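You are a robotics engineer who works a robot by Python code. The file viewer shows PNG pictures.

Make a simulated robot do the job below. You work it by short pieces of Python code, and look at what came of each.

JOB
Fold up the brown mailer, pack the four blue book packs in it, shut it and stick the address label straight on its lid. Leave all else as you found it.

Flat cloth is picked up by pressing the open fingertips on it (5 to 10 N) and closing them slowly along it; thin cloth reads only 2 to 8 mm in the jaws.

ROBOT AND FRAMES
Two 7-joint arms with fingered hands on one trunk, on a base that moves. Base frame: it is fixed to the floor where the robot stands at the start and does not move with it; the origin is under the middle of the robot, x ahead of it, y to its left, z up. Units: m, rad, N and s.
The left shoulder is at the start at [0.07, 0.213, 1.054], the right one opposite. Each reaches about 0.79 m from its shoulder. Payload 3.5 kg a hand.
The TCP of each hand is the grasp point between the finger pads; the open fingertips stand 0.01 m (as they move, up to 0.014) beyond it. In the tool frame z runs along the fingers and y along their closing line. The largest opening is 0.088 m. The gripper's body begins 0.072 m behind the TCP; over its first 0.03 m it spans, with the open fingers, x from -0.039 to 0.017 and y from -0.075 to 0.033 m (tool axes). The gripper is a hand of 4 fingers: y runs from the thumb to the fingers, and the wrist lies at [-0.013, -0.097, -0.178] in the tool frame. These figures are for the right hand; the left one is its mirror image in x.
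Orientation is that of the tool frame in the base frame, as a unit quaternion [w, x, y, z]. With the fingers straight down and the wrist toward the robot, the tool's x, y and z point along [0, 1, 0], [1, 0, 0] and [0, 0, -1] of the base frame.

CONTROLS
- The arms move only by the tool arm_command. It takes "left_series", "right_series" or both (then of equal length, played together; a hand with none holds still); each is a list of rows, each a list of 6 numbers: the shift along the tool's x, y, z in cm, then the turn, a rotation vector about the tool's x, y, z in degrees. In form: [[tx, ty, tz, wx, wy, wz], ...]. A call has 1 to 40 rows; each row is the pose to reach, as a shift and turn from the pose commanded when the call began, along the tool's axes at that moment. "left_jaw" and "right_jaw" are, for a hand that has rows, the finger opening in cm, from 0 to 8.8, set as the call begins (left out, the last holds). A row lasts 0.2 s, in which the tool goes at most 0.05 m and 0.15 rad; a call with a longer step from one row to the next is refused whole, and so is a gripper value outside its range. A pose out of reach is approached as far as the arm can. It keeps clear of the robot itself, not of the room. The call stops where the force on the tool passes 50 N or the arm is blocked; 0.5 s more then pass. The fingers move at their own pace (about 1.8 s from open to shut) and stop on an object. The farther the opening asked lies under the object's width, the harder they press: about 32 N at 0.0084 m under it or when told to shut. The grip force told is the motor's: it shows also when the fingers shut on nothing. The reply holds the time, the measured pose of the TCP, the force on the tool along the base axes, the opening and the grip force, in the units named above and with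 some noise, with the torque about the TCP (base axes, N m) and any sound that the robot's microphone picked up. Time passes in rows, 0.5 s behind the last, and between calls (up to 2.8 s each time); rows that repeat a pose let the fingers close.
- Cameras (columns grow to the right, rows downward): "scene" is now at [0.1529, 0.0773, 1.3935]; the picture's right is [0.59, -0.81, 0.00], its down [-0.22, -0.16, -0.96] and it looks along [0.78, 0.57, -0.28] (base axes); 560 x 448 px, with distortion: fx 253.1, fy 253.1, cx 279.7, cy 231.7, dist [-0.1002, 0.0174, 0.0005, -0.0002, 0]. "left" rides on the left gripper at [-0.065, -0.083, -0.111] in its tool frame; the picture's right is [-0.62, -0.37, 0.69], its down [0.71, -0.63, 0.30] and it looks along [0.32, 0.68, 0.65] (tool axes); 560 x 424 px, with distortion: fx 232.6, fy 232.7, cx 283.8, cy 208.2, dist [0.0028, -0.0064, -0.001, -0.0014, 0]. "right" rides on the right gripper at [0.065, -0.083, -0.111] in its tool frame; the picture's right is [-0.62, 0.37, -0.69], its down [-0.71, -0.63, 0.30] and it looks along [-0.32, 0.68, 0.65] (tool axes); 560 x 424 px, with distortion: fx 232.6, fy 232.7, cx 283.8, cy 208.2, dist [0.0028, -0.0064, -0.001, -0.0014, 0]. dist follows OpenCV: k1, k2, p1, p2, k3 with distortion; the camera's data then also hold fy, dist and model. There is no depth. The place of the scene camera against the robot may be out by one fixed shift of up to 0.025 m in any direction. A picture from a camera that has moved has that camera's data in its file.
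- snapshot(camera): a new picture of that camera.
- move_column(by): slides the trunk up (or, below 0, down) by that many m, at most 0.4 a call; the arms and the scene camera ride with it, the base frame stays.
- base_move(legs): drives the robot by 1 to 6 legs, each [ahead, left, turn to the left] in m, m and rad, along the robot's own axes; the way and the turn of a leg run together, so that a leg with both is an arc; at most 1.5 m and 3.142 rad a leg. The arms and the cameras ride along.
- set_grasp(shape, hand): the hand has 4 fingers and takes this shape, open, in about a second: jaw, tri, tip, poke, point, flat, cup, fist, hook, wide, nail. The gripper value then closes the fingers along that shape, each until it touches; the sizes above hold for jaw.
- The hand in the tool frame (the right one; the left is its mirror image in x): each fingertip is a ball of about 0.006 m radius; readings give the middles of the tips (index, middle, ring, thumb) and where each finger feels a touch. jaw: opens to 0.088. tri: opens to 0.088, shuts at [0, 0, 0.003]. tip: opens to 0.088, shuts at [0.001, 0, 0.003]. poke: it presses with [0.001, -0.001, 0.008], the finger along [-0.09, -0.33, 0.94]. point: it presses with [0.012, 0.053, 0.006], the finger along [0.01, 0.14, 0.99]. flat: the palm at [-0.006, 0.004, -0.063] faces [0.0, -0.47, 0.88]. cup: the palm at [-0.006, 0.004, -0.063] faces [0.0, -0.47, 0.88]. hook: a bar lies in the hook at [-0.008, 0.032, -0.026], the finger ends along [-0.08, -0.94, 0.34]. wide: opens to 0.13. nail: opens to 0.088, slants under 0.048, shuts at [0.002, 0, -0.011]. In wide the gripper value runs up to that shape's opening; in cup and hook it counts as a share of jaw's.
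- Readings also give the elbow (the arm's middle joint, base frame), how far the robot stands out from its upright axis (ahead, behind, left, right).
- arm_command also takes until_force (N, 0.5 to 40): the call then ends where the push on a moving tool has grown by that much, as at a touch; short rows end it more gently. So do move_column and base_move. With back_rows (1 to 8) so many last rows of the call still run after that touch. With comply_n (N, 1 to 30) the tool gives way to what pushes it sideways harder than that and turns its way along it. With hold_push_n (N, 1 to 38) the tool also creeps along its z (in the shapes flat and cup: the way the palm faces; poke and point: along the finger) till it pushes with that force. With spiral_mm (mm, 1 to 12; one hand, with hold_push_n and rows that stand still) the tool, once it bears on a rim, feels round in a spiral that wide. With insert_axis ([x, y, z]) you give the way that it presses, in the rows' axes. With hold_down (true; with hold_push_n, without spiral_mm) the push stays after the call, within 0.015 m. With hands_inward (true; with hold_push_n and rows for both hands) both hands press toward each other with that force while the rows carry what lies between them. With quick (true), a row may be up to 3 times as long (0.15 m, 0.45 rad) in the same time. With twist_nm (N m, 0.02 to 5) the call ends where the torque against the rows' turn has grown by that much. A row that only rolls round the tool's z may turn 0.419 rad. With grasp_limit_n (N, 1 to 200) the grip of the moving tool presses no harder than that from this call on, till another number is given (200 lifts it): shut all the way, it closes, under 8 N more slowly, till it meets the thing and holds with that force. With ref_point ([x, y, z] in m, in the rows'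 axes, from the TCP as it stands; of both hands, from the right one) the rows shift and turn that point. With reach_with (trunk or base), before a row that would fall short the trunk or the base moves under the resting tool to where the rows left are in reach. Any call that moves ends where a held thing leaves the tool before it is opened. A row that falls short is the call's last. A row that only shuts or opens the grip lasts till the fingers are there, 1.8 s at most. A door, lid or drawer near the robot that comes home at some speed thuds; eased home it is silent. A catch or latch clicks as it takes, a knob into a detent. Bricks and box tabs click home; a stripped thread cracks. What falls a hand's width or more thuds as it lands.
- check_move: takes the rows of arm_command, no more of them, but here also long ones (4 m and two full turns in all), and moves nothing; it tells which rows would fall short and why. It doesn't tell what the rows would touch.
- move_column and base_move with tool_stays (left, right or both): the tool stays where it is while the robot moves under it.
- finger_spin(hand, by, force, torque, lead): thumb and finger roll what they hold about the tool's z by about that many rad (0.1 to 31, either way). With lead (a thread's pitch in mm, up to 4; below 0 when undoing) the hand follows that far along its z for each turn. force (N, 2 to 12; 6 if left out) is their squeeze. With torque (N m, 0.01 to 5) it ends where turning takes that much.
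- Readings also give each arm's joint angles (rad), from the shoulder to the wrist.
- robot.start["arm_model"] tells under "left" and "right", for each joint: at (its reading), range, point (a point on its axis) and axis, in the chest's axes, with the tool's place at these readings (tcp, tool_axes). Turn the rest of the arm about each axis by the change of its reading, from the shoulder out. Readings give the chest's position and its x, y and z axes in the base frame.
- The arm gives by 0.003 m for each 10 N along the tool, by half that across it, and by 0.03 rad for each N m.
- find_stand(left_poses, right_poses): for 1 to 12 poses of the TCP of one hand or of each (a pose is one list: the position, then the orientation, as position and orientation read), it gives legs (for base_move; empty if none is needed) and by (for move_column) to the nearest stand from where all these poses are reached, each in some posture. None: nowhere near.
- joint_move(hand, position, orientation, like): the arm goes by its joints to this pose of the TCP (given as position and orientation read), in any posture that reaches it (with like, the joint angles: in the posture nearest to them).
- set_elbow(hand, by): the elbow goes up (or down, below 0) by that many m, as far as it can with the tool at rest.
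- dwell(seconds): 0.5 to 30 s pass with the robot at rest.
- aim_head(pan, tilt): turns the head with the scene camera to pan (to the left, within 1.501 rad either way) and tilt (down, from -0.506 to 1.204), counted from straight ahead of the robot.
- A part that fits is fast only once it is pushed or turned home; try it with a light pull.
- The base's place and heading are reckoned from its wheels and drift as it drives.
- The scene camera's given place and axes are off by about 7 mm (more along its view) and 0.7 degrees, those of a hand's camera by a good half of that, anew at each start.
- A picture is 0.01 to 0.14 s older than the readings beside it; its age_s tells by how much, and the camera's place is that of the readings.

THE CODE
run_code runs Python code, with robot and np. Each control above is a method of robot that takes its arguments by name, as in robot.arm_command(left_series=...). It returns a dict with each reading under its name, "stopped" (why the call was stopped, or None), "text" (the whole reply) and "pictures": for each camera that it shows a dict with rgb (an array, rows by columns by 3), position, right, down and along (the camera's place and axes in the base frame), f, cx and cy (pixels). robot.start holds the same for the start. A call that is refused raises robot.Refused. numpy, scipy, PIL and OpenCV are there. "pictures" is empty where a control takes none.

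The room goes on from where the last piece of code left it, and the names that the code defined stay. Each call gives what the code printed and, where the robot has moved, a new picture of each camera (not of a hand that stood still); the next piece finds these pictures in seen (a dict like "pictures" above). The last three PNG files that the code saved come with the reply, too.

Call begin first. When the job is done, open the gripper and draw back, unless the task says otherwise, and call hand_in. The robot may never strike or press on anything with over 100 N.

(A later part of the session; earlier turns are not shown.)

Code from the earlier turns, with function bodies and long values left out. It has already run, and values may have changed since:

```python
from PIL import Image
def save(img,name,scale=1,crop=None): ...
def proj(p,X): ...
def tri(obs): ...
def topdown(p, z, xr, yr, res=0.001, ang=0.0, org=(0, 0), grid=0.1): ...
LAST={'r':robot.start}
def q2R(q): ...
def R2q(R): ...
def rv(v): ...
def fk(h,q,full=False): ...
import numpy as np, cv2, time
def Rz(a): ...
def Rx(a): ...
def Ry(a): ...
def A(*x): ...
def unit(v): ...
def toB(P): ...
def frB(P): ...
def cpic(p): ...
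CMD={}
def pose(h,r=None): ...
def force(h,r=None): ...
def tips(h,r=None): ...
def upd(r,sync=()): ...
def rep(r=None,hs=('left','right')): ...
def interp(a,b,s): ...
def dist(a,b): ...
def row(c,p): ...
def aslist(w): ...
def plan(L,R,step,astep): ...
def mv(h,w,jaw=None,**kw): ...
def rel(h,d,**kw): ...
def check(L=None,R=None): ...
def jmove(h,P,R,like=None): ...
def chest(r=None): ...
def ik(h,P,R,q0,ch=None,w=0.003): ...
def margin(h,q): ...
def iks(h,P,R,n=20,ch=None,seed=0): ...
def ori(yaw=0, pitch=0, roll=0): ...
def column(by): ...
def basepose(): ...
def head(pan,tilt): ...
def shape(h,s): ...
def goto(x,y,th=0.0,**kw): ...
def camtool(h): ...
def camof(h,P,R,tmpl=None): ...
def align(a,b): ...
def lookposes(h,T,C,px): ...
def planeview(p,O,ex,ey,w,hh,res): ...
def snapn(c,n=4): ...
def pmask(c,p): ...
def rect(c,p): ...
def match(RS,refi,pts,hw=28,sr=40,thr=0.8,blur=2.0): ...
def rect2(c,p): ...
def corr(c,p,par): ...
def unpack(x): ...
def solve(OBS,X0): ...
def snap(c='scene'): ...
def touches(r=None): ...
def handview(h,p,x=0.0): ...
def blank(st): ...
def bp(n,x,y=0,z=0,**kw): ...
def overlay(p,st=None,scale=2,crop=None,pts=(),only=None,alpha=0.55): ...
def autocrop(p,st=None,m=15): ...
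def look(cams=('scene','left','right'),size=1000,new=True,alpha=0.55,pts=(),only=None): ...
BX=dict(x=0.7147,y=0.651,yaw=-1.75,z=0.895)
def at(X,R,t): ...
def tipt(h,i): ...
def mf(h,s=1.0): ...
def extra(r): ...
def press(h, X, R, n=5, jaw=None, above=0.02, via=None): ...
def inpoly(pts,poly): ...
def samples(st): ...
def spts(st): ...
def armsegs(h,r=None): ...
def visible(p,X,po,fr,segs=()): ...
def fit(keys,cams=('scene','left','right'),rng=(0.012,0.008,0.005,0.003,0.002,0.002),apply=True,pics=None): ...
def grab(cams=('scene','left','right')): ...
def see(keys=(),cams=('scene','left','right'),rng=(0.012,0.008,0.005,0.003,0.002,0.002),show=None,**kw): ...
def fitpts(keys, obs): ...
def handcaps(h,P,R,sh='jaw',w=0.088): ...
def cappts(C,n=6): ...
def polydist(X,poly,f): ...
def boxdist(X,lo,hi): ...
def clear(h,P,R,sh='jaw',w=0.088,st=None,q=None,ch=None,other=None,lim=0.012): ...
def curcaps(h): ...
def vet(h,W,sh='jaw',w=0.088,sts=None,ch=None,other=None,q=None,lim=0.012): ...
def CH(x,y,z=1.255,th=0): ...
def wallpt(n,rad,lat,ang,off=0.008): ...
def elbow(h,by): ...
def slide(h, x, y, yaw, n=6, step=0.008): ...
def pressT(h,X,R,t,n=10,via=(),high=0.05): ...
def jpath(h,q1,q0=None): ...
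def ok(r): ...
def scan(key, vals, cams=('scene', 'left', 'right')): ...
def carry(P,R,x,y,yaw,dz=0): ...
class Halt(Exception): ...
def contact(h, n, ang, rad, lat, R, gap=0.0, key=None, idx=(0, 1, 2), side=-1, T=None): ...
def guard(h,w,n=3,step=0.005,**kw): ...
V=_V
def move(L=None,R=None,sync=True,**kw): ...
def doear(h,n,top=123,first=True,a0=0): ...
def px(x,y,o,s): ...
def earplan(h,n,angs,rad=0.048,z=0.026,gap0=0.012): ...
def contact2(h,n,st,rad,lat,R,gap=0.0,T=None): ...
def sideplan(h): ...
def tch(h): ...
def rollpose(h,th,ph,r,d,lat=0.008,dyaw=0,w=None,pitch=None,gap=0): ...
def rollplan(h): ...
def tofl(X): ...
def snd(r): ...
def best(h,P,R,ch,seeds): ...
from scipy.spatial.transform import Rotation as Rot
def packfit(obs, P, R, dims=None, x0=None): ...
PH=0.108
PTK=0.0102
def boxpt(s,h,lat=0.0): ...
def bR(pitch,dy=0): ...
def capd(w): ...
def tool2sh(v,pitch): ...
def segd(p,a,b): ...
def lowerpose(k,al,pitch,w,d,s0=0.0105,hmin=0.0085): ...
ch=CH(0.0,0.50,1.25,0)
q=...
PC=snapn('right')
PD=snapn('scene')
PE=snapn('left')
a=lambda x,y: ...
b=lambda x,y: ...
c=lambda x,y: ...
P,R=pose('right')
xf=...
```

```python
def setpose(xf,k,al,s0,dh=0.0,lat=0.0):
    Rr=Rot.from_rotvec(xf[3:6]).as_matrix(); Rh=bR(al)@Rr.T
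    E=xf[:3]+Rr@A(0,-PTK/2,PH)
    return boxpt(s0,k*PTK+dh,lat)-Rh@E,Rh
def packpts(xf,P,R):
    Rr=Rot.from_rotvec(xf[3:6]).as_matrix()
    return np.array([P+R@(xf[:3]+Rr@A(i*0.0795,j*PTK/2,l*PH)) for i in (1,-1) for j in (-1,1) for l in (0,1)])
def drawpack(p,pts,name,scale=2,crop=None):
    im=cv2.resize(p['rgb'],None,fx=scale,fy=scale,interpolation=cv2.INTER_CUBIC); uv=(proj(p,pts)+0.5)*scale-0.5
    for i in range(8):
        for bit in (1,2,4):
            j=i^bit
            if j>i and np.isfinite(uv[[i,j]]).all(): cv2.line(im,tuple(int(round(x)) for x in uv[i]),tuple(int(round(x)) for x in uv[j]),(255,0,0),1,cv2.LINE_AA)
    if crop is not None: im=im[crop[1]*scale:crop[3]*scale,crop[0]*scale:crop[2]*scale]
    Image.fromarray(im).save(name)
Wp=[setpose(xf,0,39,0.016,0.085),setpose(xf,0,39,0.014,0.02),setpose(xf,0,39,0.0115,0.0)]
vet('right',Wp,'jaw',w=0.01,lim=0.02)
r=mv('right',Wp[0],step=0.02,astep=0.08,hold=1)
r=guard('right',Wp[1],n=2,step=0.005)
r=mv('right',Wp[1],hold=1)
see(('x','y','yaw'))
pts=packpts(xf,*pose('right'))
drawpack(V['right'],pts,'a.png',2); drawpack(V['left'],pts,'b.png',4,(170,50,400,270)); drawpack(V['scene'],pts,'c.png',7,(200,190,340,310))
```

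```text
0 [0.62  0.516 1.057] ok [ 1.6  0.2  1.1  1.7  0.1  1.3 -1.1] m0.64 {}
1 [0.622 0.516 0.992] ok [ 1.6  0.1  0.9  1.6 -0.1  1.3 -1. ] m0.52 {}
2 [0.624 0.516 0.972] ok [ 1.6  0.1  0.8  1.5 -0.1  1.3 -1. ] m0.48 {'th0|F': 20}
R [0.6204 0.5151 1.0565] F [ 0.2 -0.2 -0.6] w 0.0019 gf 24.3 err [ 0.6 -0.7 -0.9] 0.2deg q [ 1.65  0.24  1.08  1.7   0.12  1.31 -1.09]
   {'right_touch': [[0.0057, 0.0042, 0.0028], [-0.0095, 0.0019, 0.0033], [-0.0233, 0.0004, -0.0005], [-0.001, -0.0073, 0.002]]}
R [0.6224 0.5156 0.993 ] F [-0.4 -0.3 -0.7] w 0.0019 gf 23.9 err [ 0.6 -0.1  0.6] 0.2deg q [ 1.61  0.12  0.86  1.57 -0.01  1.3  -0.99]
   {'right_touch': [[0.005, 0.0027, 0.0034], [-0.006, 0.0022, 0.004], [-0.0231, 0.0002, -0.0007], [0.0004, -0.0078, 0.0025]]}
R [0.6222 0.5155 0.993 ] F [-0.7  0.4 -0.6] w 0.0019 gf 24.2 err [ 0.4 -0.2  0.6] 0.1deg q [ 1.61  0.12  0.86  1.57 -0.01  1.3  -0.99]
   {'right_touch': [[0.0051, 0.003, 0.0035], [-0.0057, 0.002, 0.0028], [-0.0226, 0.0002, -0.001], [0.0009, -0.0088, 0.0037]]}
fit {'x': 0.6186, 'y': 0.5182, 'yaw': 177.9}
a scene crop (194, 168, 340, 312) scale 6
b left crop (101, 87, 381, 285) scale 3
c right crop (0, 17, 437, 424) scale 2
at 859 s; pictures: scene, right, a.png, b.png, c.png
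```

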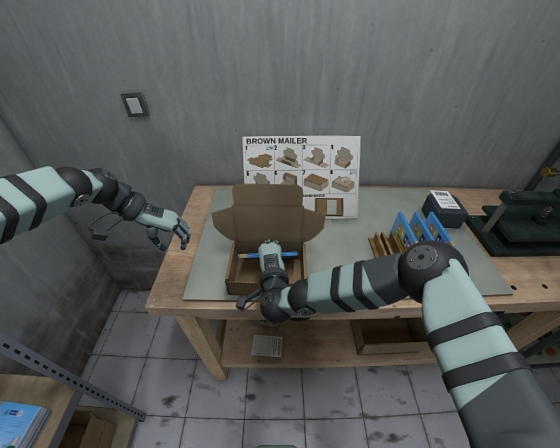

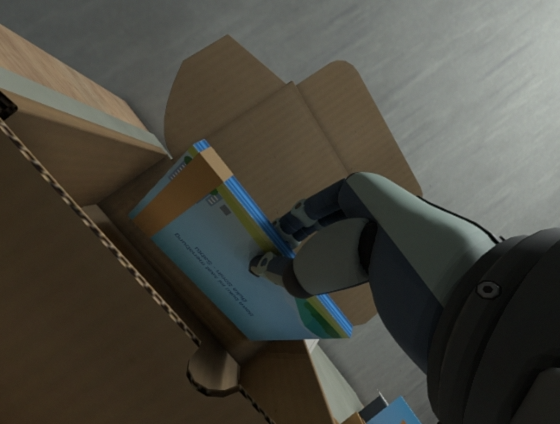

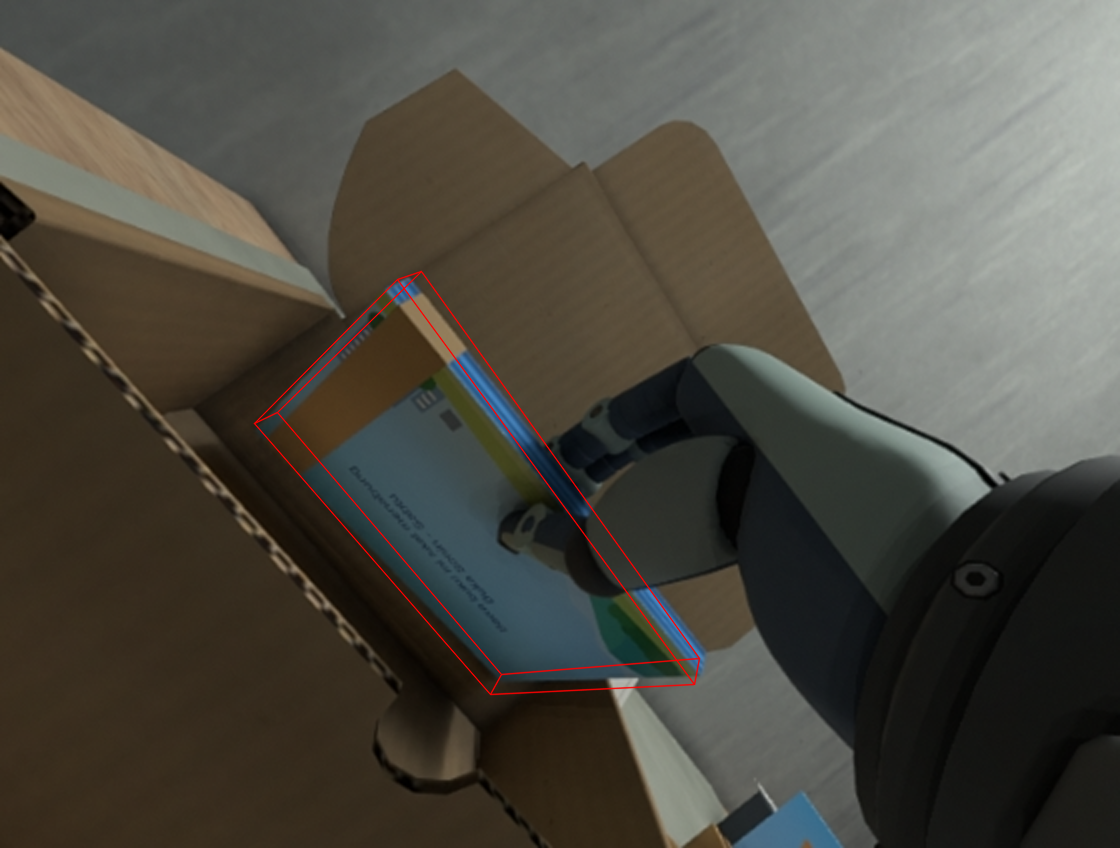

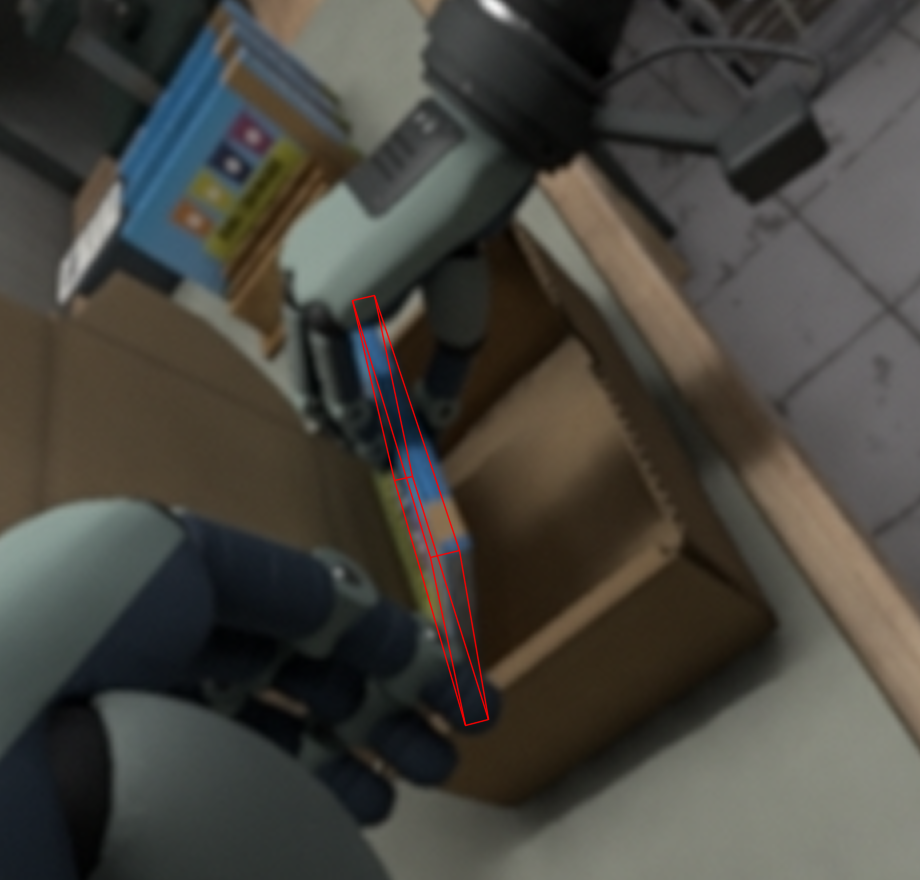

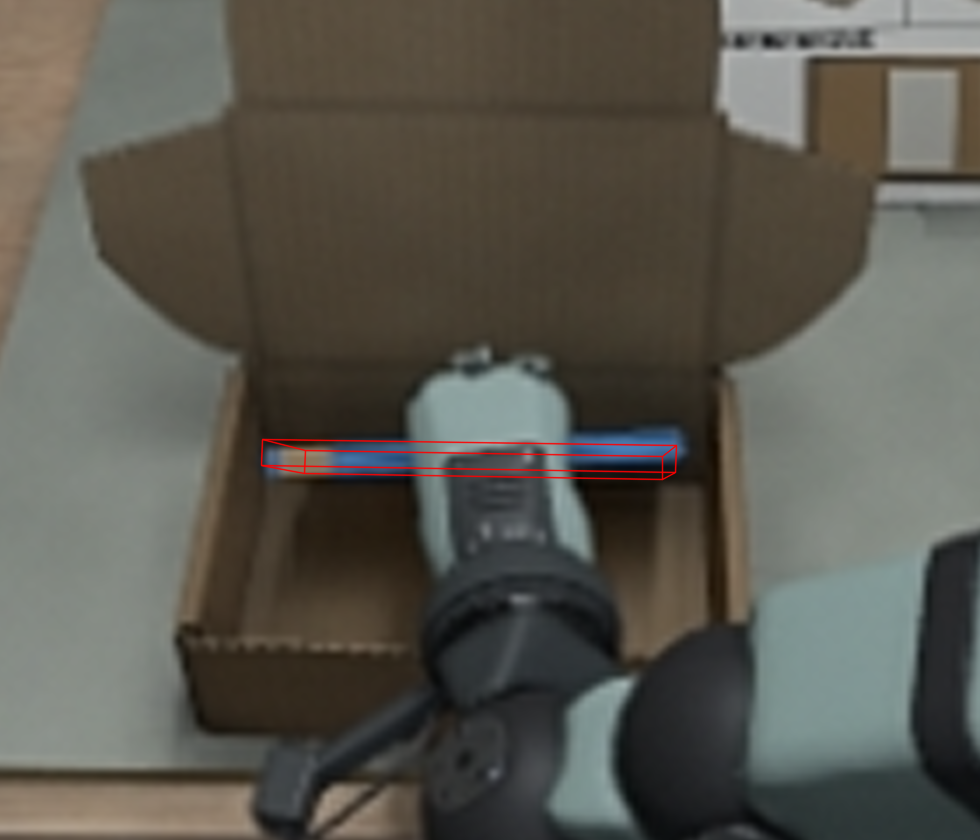

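```python
a=lambda x,y:(V['right'],px(x,y,(0,0),2)); b=lambda x,y:(V['scene'],px(x,y,(200,190),7))
P,R=pose('right')
xf=packfit([(a(388,291),(1,-1,0)),(a(408,279),(1,1,0)),(a(258,429),(1,-1,1)),(a(702,676),(-1,-1,0)),(a(706,659),(-1,1,0)),(a(499,680),(-1,-1,1)),
 (b(268,465),(1,0,0)),(b(683,441),(-1,0,0))],P,R,dims=(0.159,0.108,0.0102))
r=mv('right',setpose(xf,0,40,0.013,0.012),step=0.005,astep=0.05,hold=1)
r=mv('right',setpose(xf,0,40,0.012,-0.006),step=0.002,until_force=1.8)
print(mf('right',0.5))
see(('x','y','yaw'))
pts=packpts(xf,*pose('right')); print(np.round([tofl(x) for x in pts],4))
drawpack(V['right'],pts,'a.png',2); drawpack(V['left'],pts,'b.png',4,(170,50,400,270)); drawpack(V['scene'],pts,'c.png',7,(200,190,340,310))
```

```text
pos [ -0.2  -3.1 -19.1] rot [ 3.8 -0.8  5.9] dims [157. 110.] res [-0.9  0.1  1.7  0.1 -0.5 -0.2 -0.9  2.2 -0.5 -2.8  1.7  0.5 -0.3  0.5 -0.5  1.5]
R [0.6223 0.5171 0.9842] F [ 0.3  0.6 -0.8] w 0.002 gf 23.9 err [-0.5 -1.7  0.9] 0.2deg q [ 1.54  0.12  0.94  1.53  0.02  1.32 -0.99]
   {'right_touch': [[0.0051, 0.003, 0.0031], [-0.0065, 0.0017, 0.0034], [-0.0222, -0.0005, -0.0003], [0.0, -0.0083, 0.0027]]}
STOPPED: stopped in row 9 (right hand): the force on the tool changed by as much as was asked; the commanded pose now lies on the row's line, as far along as the tool got
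R [0.6238 0.5192 0.9714] F [ 0.2  0.4 -0.4] w 0.002 gf 23.9 err [0. 0. 0.] 0.0deg q [ 1.52  0.1   0.91  1.49  0.    1.31 -0.97]
   {'right_touch': [[0.0048, 0.0029, 0.0028], [-0.0075, 0.0023, 0.0034], [-0.0222, 0.0, 0.0001], [-0.0002, -0.0084, 0.003]]}
[-0.4481 -0.3201 -0.1   ]
fit {'x': 0.6195, 'y': 0.5179, 'yaw': 177.5}
a scene crop (195, 168, 340, 312) scale 6
b left crop (101, 87, 380, 285) scale 3
c right crop (0, 0, 455, 424) scale 2
[[ 0.0158 -0.0802  0.0846]
 [-0.054  -0.0805  0.0022]
 [ 0.008  -0.0803  0.0912]
 [-0.0618 -0.0806  0.0087]
 [ 0.0146  0.0788  0.085 ]
 [-0.0551  0.0785  0.0026]
 [ 0.0068  0.0787  0.0916]
 [-0.0629  0.0784  0.0091]]
at 863 s; pictures: scene, right, a.png, b.png, c.png
```

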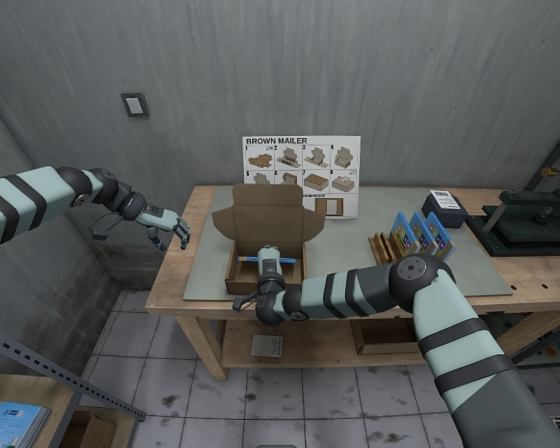

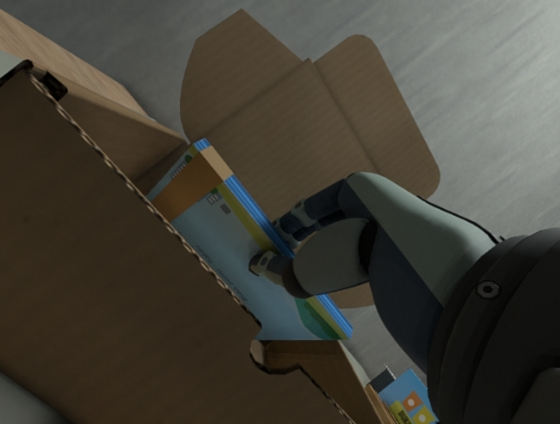

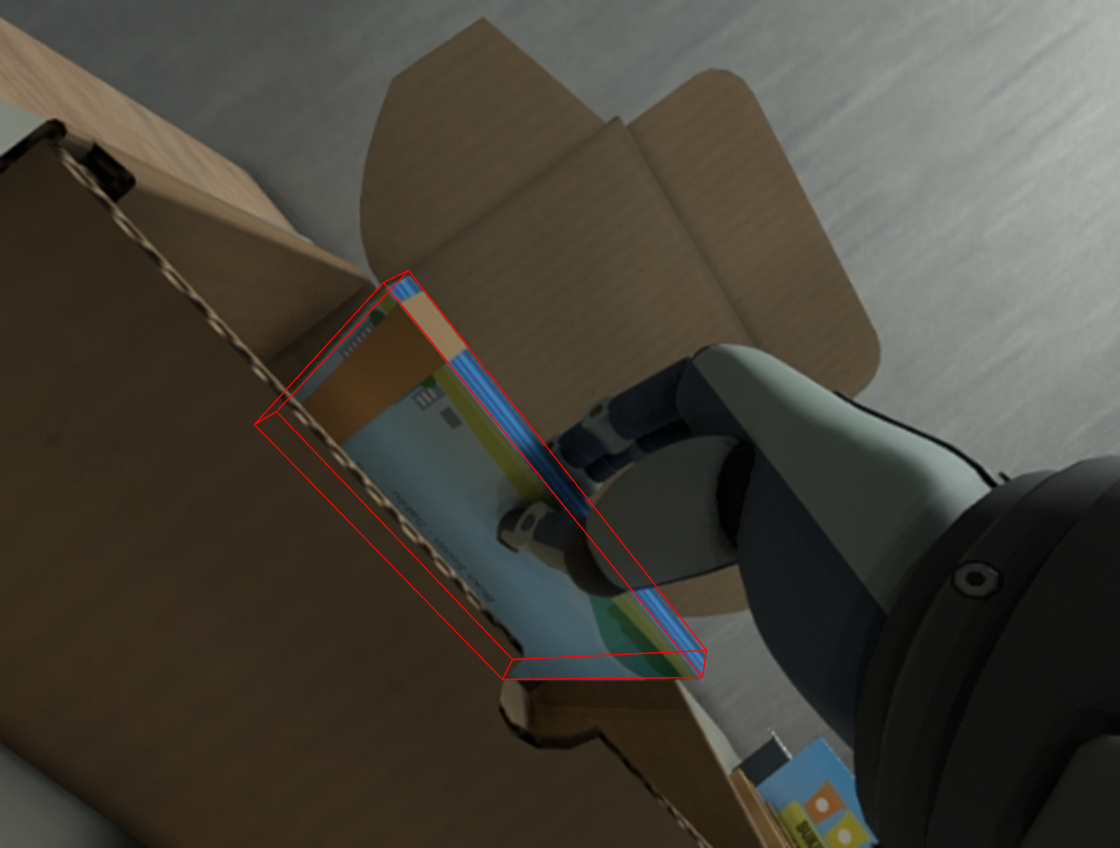

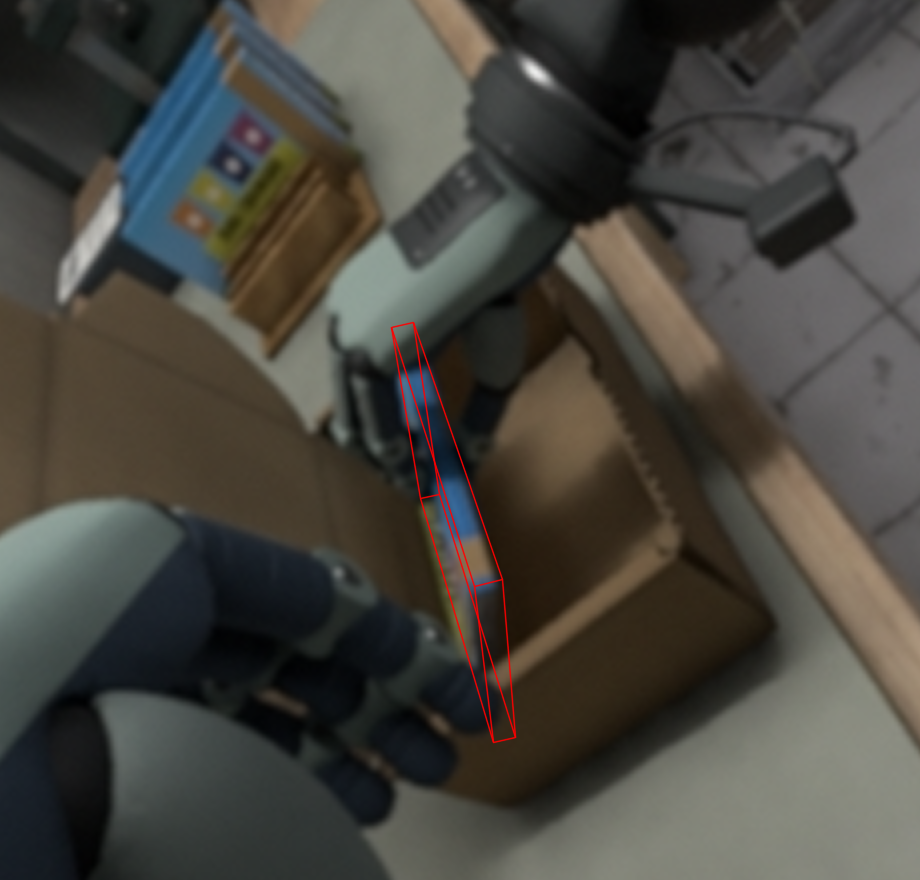

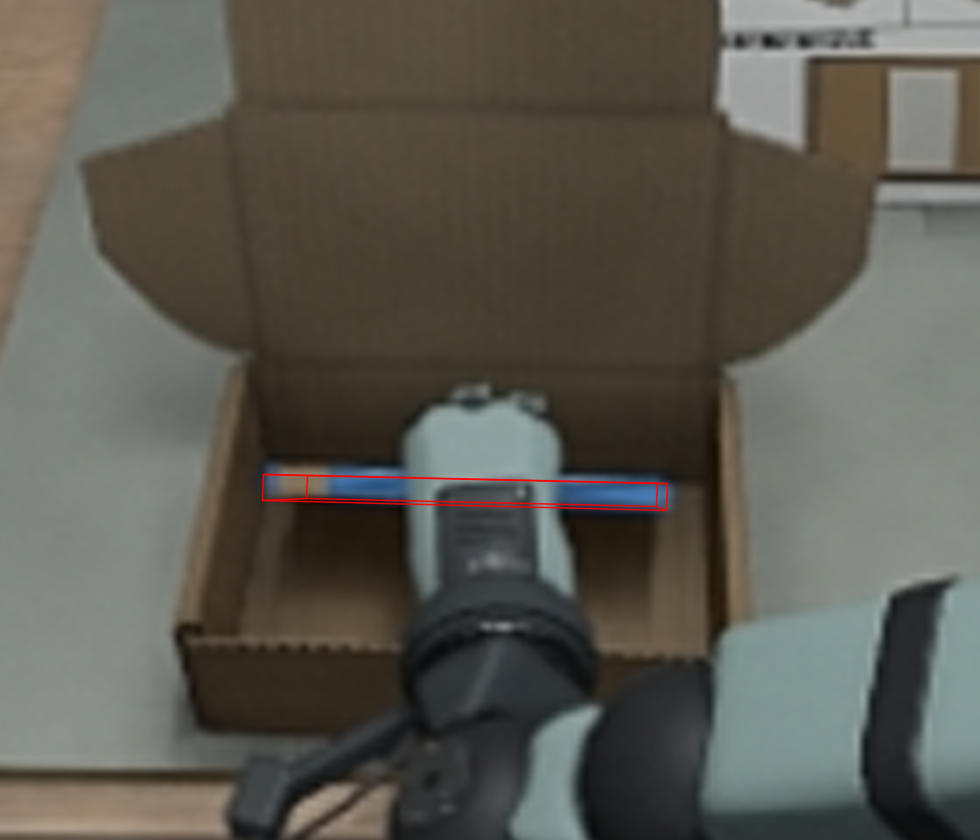

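```python
BX.update(x=0.619,y=0.517,yaw=178.3)
TAB=np.array([(45,41,0.020,0.019),(50,32,0.03,0.017),(56,22,0.045,0.016),(63,15,0.06,0.014),(70,11,0.075,0.012),(77,10,0.088,0.010),(84,10,0.088,0.006)])
def lowersteps(k,s0,lat=0.0):
    out=[]
    for i in range(len(TAB)-1):
        n=2 if i==0 else 3
        for t in np.arange(n)/n if i else np.arange(n)/n:
            out.append(TAB[i]+(TAB[i+1]-TAB[i])*t)
    out.append(TAB[-1]); S=[]
    for al,pi,w,d in out:
        T,B,C,cf,cw,cb,be=lowerpose(k,al,pi,w,d,s0=s0)
        S.append(((boxpt(T[0],T[1],lat),bR(pi)),w,al,cf,cw))
    return S
def runsteps(S,quiet=True):
    for p,w,al,cf,cw in S:
        cur=LAST['r']['right_grip_width']
        r=mv('right',p,jaw=round(w*100,2) if abs(w-runsteps.w)>0.0031 else None,step=0.008,astep=0.1,quiet=True)
        if abs(w-runsteps.w)>0.0031: runsteps.w=w
        print('al %.0f w %.3f'%(al,r['right_grip_width']),'F',np.round(force('right'),1),'touch',r.get('right_touch'),snd(r),r['stopped'] or '')
        if np.linalg.norm(force('right'))>5: raise Halt('force')
runsteps.w=0
S=lowersteps(0,0.012)
print(pose('right')[0]); 
for s in S: print(np.round(s[0][0],4),round(s[1],4),round(s[2]),round(s[3]*1000),round(s[4]*1000))
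runsteps(S[:9])
grab()
save(V['left']['rgb'],'b.png',4,crop=(170,50,400,270)); save(V['scene']['rgb'],'c.png',7,crop=(200,190,340,310))
```

```text
[0.6238 0.5193 0.9715]
[0.6234 0.5169 0.9712] 0.02 45 16 17
[0.6209 0.5169 0.9676] 0.025 48 17 15
[0.6186 0.517  0.9638] 0.03 50 18 13
[0.6173 0.5171 0.9603] 0.035 52 19 12
[0.6161 0.5171 0.9567] 0.04 54 19 12
[0.615  0.5171 0.9529] 0.045 56 19 11
[0.6137 0.5172 0.9493] 0.05 58 19 9
[0.6126 0.5172 0.9455] 0.055 61 18 8
[0.6118 0.5172 0.9416] 0.06 63 17 7
[0.6114 0.5172 0.9381] 0.065 65 16 6
[0.6112 0.5172 0.9345] 0.07 68 15 6
[0.6112 0.5172 0.9309] 0.075 70 14 6
[0.6114 0.5172 0.9277] 0.0793 72 13 6
[0.6118 0.5172 0.9245] 0.0837 75 12 5
[0.6124 0.5172 0.9212] 0.088 77 10 4
[0.6115 0.5172 0.9182] 0.088 79 8 3
[0.6107 0.5172 0.9162] 0.088 82 6 2
[0.6101 0.5173 0.9162] 0.088 84 7 1
al 45 w 0.014 F [-0.8 -0.3  0.9] touch [None, None, None, [0.0006, -0.0098, 0.0026]] [] 
al 48 w 0.028 F [ 1.  -0.4 -0.2] touch [None, None, None, [0.0003, -0.0157, 0.0007]] [] 
al 50 w 0.033 F [-0.5 -0.3 -0.1] touch [None, None, None, [-0.0005, -0.0199, -0.004]] [] 
al 52 w 0.037 F [-0.4 -0.5 -0.3] touch [None, None, None, [0.0008, -0.0233, -0.009]] [] 
al 54 w 0.041 F [ 0.1  0.  -0.4] touch [None, None, None, [0.0005, -0.0249, -0.0073]] [] 
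al 56 w 0.046 F [-0.2  0.5  0.3] touch [None, None, None, [0.0004, -0.0282, -0.0058]] [] 
al 58 w 0.051 F [-0.2  0.3  0.9] touch [None, None, None, [0.0, -0.029, -0.0045]] [] 
al 61 w 0.058 F [ 0.   0.8 -0.5] touch [None, None, None, [-0.0004, -0.031, -0.0012]] [] 
al 63 w 0.059 F [ 0.2 -0.2  0.8] touch None []
at 868 s; pictures: scene, right, b.png, c.png
```

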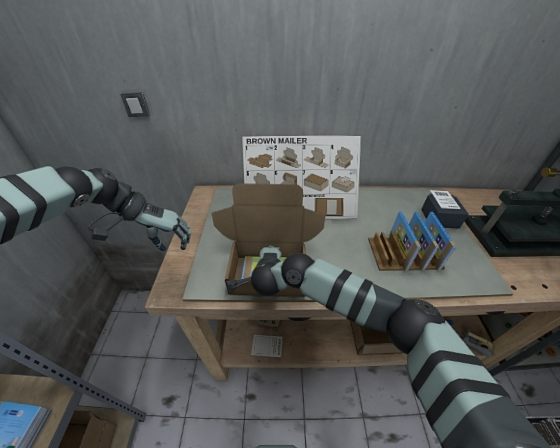

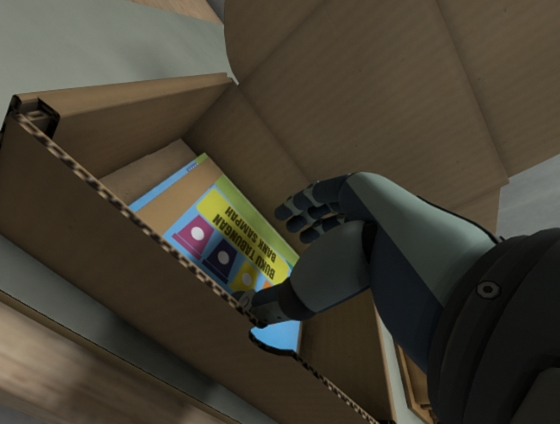

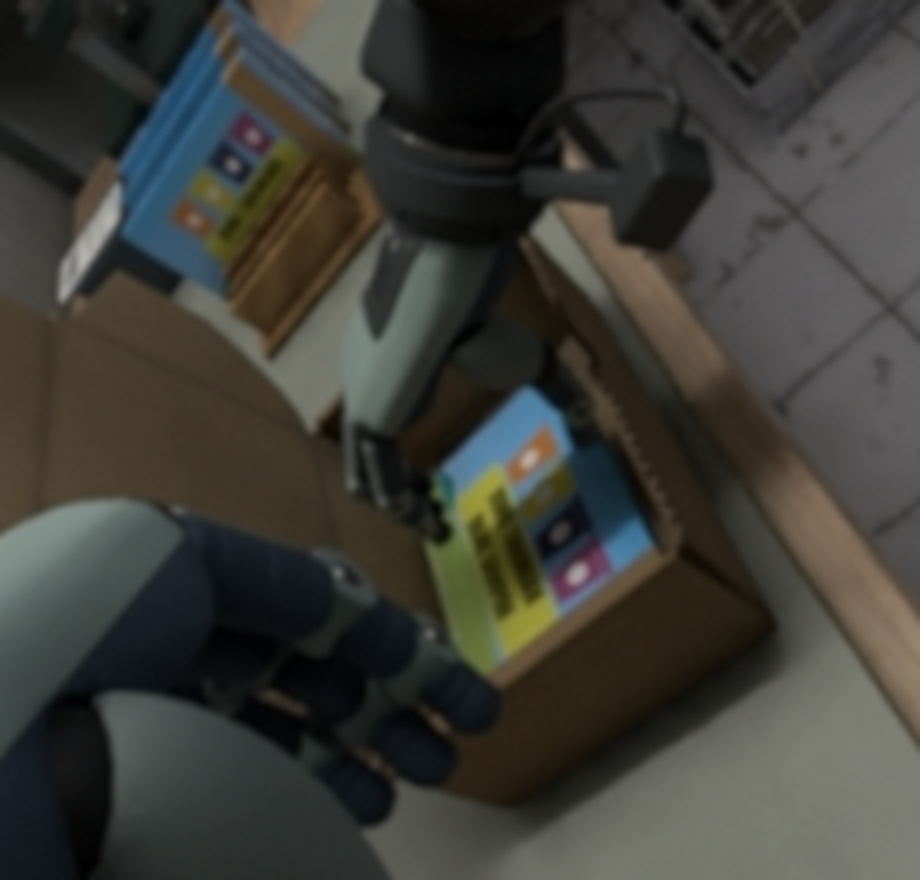

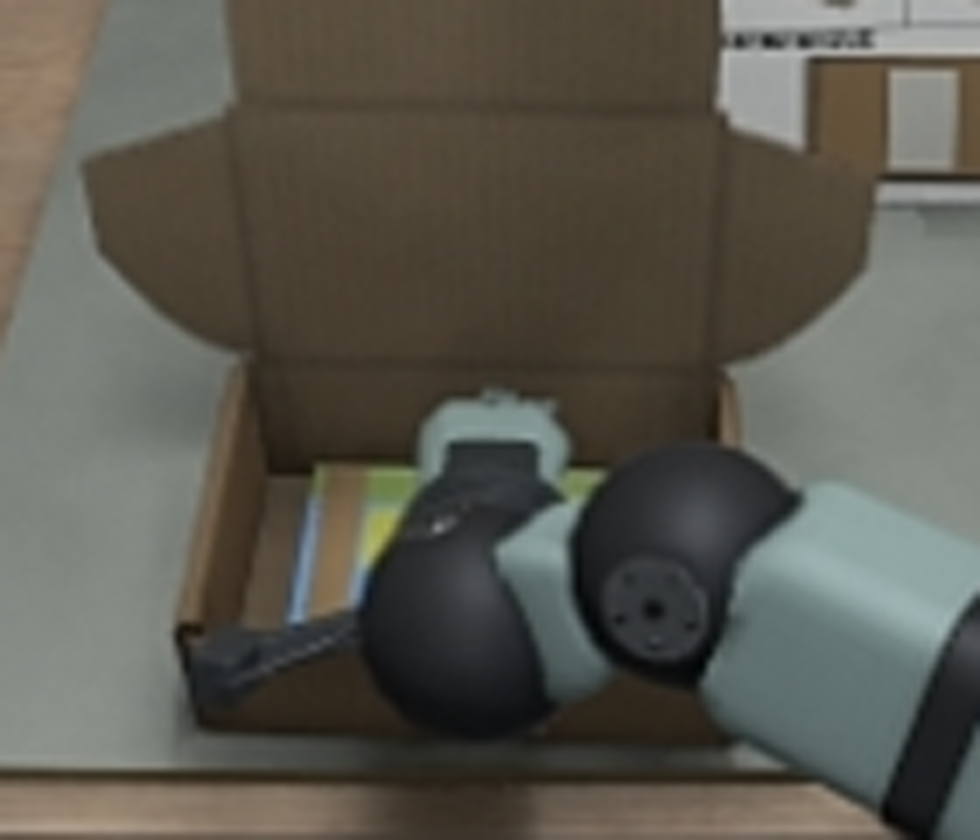

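```python
def topick():
    P,R=CMD['right']
    mv('right',[(P+A(0,0,0.09),R)],step=0.02,quiet=True)
    move(R=[(A(0.58,0.48,1.08),ori(25,20)),(A(0.52,0.41,1.11),ori(60,12))],L=[(A(0.50,0.73,1.10),ori(-80,5)),(A(0.43,0.71,1.10),ori(-80,10))],rj=3.4,step=0.03,astep=0.12,hold=1)
    s=snapn('scene'); save(s['rgb'],'c.png',7,crop=(200,190,340,310))
    goto(0.14,0.28,0); head(-0.35,0.85)
topick()
shape('right','tri')
r=mv('right',(A(0.66,0.10,1.11),ori(90,0)),jaw=3.4,step=0.03,hold=3)
print(r['right_fingertips'])
PA=snapn('right'); PS=snapn('scene')
def showtops(p,name,scale,crop,vs):
    pts=[A(u,v,1.011) for v in vs for u in (0.627,0.784)]
    im=cv2.resize(p['rgb'],None,fx=scale,fy=scale,interpolation=cv2.INTER_CUBIC)
    for uv in (proj(p,pts)+0.5)*scale-0.5:
        if np.isfinite(uv).all(): cv2.circle(im,(int(uv[0]),int(uv[1])),3,(255,0,0),-1)
    Image.fromarray(im[crop[1]*scale:crop[3]*scale,crop[0]*scale:crop[2]*scale]).save(name)
showtops(PA,'a.png',3,(60,200,400,424),(0.091,0.036,-0.019)); showtops(PS,'b.png',6,(220,150,390,300),(0.091,0.036,-0.019))
```

```text
L [0.4295 0.7113 1.0983] F [ 0.1 -0.  -0.1] w 0.0337 gf 0.0 err [-0.5  1.3 -1.7] 0.2deg q [ 2.59  1.04  0.43  1.97  0.36 -0.72 -1.79]
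R [0.5213 0.4087 1.1104] F [ 1.1 -0.7  0.6] w 0.0342 gf 0.0 err [ 1.3 -1.3  0.4] 0.2deg q [ 1.42  0.78  2.09  1.78  1.14 -0.04 -1.64]
L [0.5724 0.493  1.1001] F [ 0.2 -0.2  0.1] w 0.0337 gf 0.0 err [0. 0. 0.] 0.0deg q [ 2.59  1.04  0.43  1.97  0.36 -0.72 -1.79]
R [0.6625 0.1907 1.1099] F [-0.2  0.6  0.6] w 0.0342 gf 0.1 err [0. 0. 0.] 0.0deg q [ 1.42  0.78  2.09  1.78  1.14 -0.04 -1.64]
base [ 0.1359  0.2849 -0.0041] [0.573, 0.265, 0.539, 0.479]
R [0.6609 0.0995 1.111 ] F [-0.4  0.2  0.7] w 0.0341 gf 0.1 err [ 0.9 -0.5  1. ] 0.4deg q [ 1.83  0.7   1.56  1.28  1.35 -0.66 -2.4 ]
[[0.0071, 0.0221, 0.0032], [-0.0078, 0.0231, 0.0029], [-0.0214, -0.0047, -0.0463], [0.0008, -0.0241, 0.0019]]
at 879 s; pictures: scene, right, left, c.png, a.png, b.png
```

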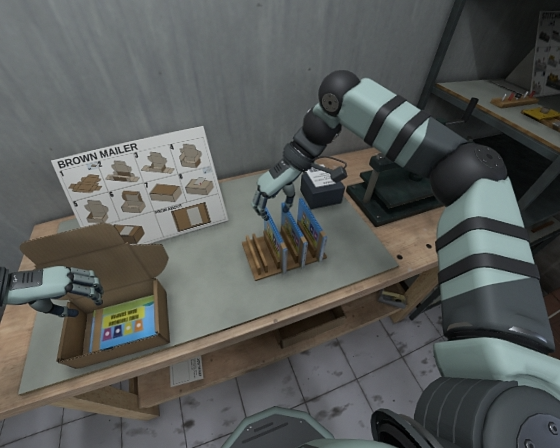

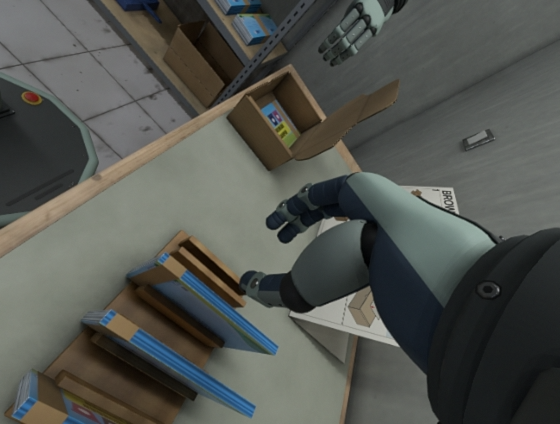

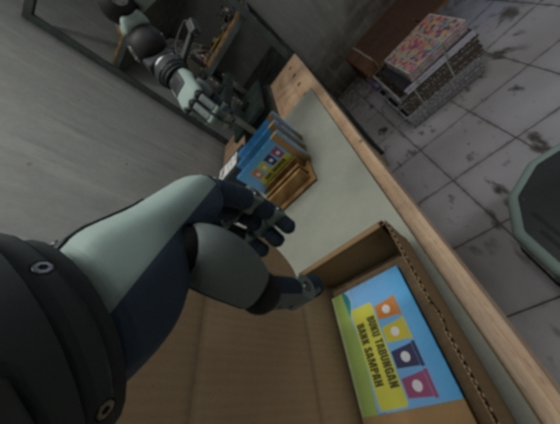

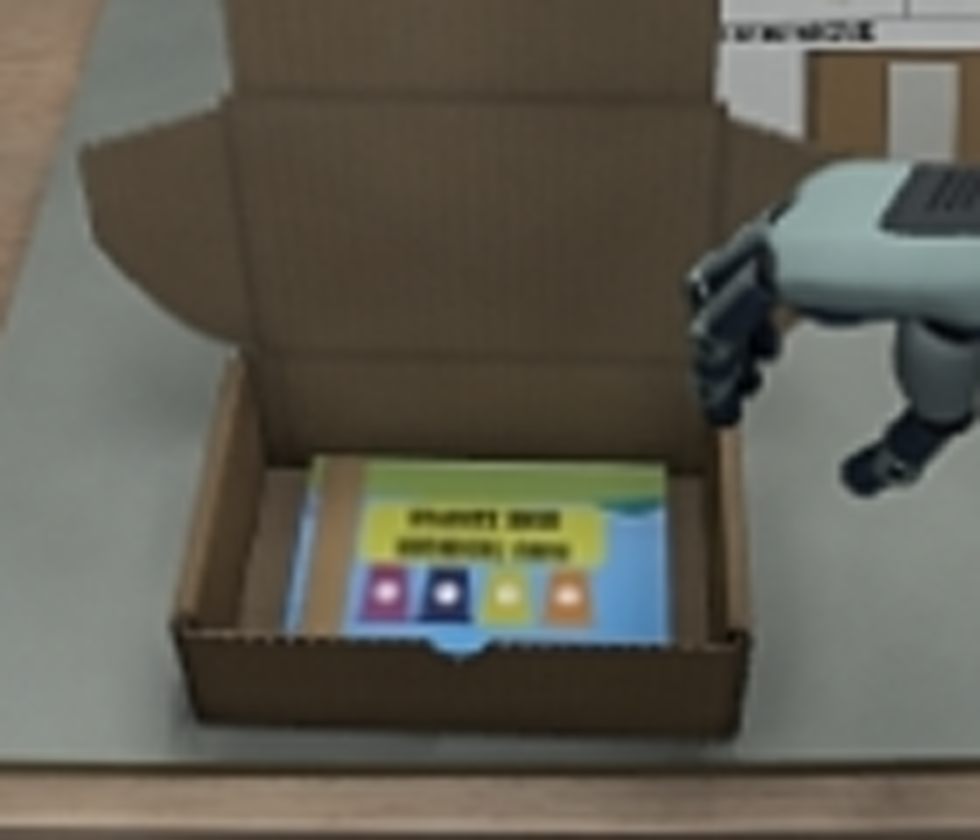

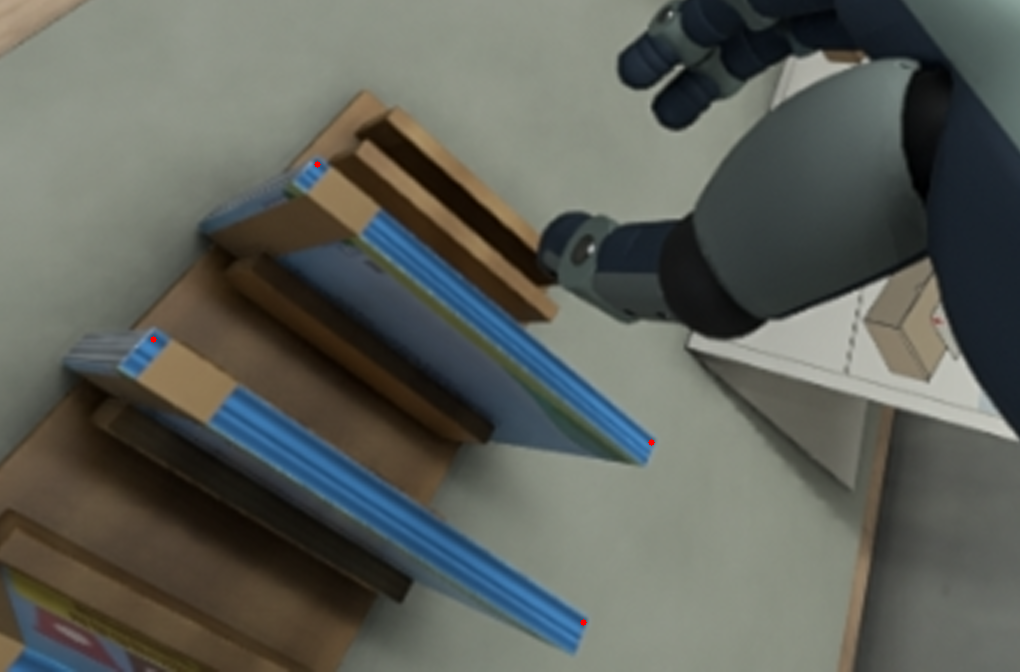

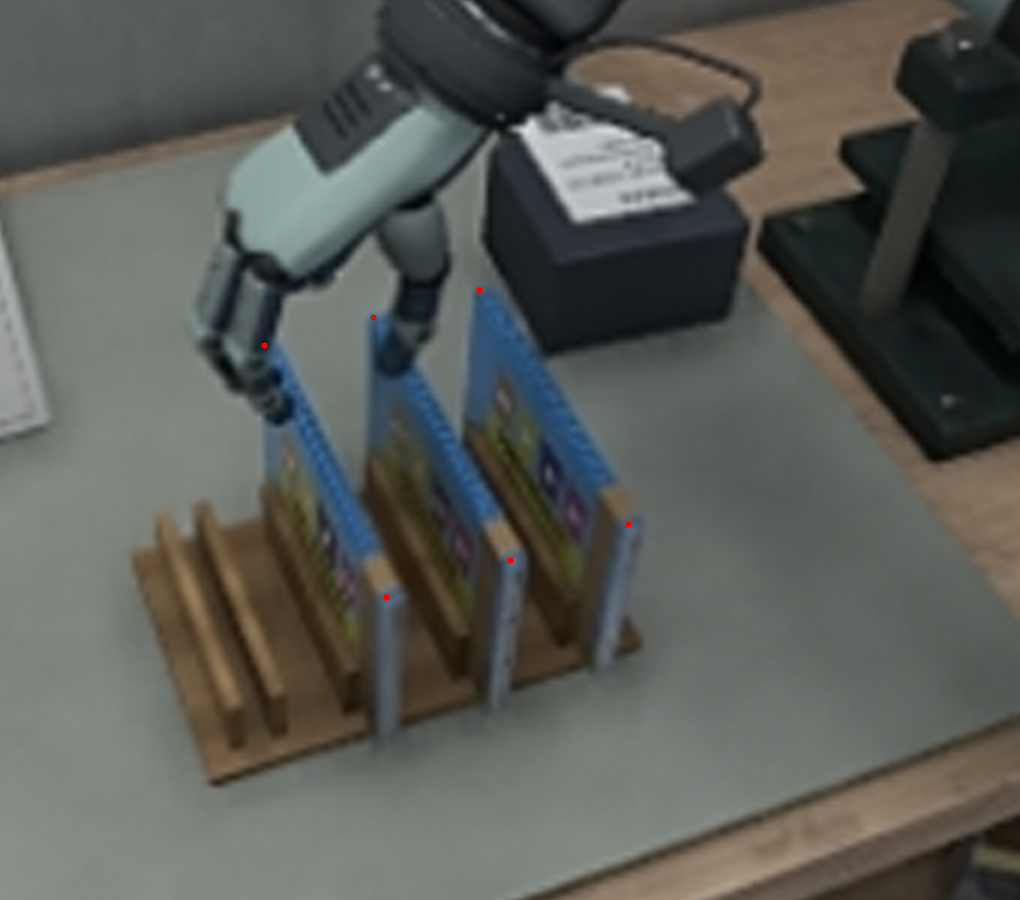

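```python
def pick(u,v):
    G=A(u,v,0.993); Rp=ori(90,0)
    r=mv('right',[(G+A(0,0,0.045),Rp)],step=0.03,hold=2,quiet=True)
    r=guard('right',(G,Rp),n=3,step=0.005,quiet=True)
    r=mv('right',(G,Rp),hold=1,quiet=True)
    r=mv('right',(G,Rp),jaw=0.0,hold=5,grasp_limit_n=20)
    if r['right_grip_force']<12 or not r.get('right_touch'): raise Halt('no grip')
    r=mv('right',(G+A(0,0,0.02),Rp),step=0.005,quiet=True)
    r=mv('right',(G+A(0,0,0.115),Rp),step=0.015,hold=1)
    print(mf('right',0.6))
elbow('right',0.10)
pick(0.7055,0.088)
```

```text
R [0.6609 0.1002 1.111 ] F [-0.1 -0.4  0.6] w 0.0344 gf 0.1 err [0.9 0.2 1. ] 0.4deg q [ 2.35  0.54  0.46  1.51  0.09 -0.97 -1.67]
elbow [ 0.4104 -0.0707  1.4063] [0.579, 0.265, 0.54, 0.428]
R [0.7058 0.0891 0.9928] F [0.8 0.6 0.1] w 0.002 gf 19.6 err [ 0.3  1.1 -0.2] 0.3deg q [ 1.97  0.47  0.47  1.22 -0.04 -0.93 -1.74]
   {'right_touch': [[0.0078, 0.0023, 0.003], [-0.0055, 0.0023, 0.0043], None, [0.0001, -0.0073, 0.0019]]}
R [0.7052 0.088  1.1095] F [ 0.  -0.1 -1. ] w 0.0021 gf 20.2 err [-0.3 -0.   1.5] 0.2deg q [ 2.21  0.48  0.46  1.24  0.   -1.1  -1.64]
   {'right_touch': [[0.0077, 0.0031, 0.0026], [-0.0068, 0.0008, 0.004], None, [0.001, -0.0083, 0.0016]]}
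[-0.1468 -0.0306 -0.89  ]
at 891 s; pictures: scene, right
```

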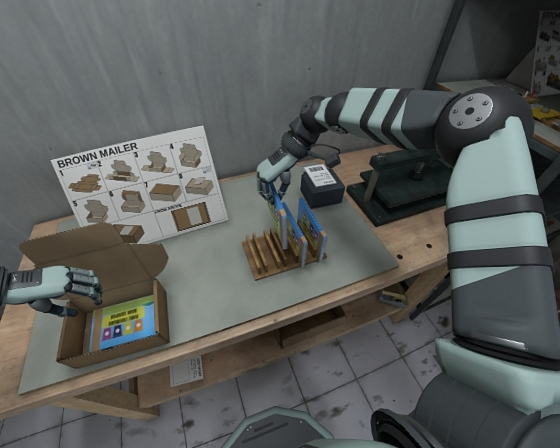

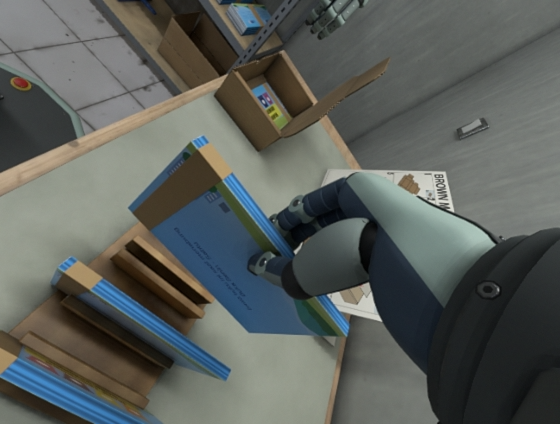

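```python
def toplace():
    mv('right',[(A(0.69,0.17,1.11),ori(80,5)),(A(0.66,0.2,1.11),ori(50,15))],step=0.02,astep=0.08,quiet=True)
    goto(0.0,0.50,0); head(0,0.75)
    move(L=(A(0.55,0.74,1.08),ori(-80,0)),step=0.04,hold=1,quiet=True)
    see(('x','y','yaw'),cams=('scene','left'))
    mv('right',[(A(0.56,0.49,1.10),ori(20,28))],step=0.02,astep=0.08,quiet=True)
    elbow('right',-0.10)
    r=mv('right',[(boxpt(0.075,0.17),bR(42))],step=0.02,astep=0.08,hold=2)
    grab()
    save(V['right']['rgb'],'a.png',3,crop=(100,100,400,380))
    save(V['scene']['rgb'],'b.png',7,crop=(200,190,340,310))
    save(V['left']['rgb'],'c.png',4,crop=(150,30,400,270))
toplace()
```

```text
L [0.438  0.7032 1.0993] F [ 0.6 -0.4 -0.2] w 0.0337 gf 0.0 err [0. 0. 0.] 0.0deg q [ 2.59  1.04  0.43  1.97  0.36 -0.72 -1.79]
R [0.5266 0.4104 1.1114] F [-0.9  0.1 -1. ] w 0.0023 gf 20.0 err [0. 0. 0.] 0.0deg q [ 2.35  0.66  0.66  1.99  0.15 -0.02 -1.08]
   {'right_touch': [[0.0031, 0.0047, 0.0029], [-0.0062, 0.0004, 0.0025], None, [0.0018, -0.007, 0.002]]}
base [ 0.0078  0.4876 -0.0021] [0.556, 0.265, 0.54, 0.453]
fit {'x': 0.6196, 'y': 0.5153, 'yaw': 178.1}
a scene crop (191, 168, 338, 312) scale 6
b left crop (94, 94, 368, 290) scale 3
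R [0.5615 0.4896 1.1007] F [-0.1  0.  -0.6] w 0.0016 gf 20.4 err [ 1.5 -0.4  0.7] 0.3deg q [ 1.83  0.47  1.35  2.    0.8   0.86 -0.63]
   {'right_touch': [[0.0077, 0.0029, 0.0025], [-0.0068, 0.0022, 0.0038], None, [0.0002, -0.0084, 0.0023]]}
elbow [0.3408 0.1642 1.3068] [0.593, 0.265, 0.465, 0.385]
R [0.6122 0.5147 1.0669] F [ 0.7  0.7 -1.2] w 0.0017 gf 19.7 err [ 0.3 -0.9 -0.1] 0.3deg q [ 1.55  0.11  1.45  1.61  1.15  1.4  -0.3 ]
   {'right_touch': [[0.007, 0.0035, 0.0032], [-0.0067, 0.0019, 0.0041], None, [-0.0003, -0.0079, 0.003]]}
at 905 s; pictures: scene, right, left, a.png, b.png, c.png
```

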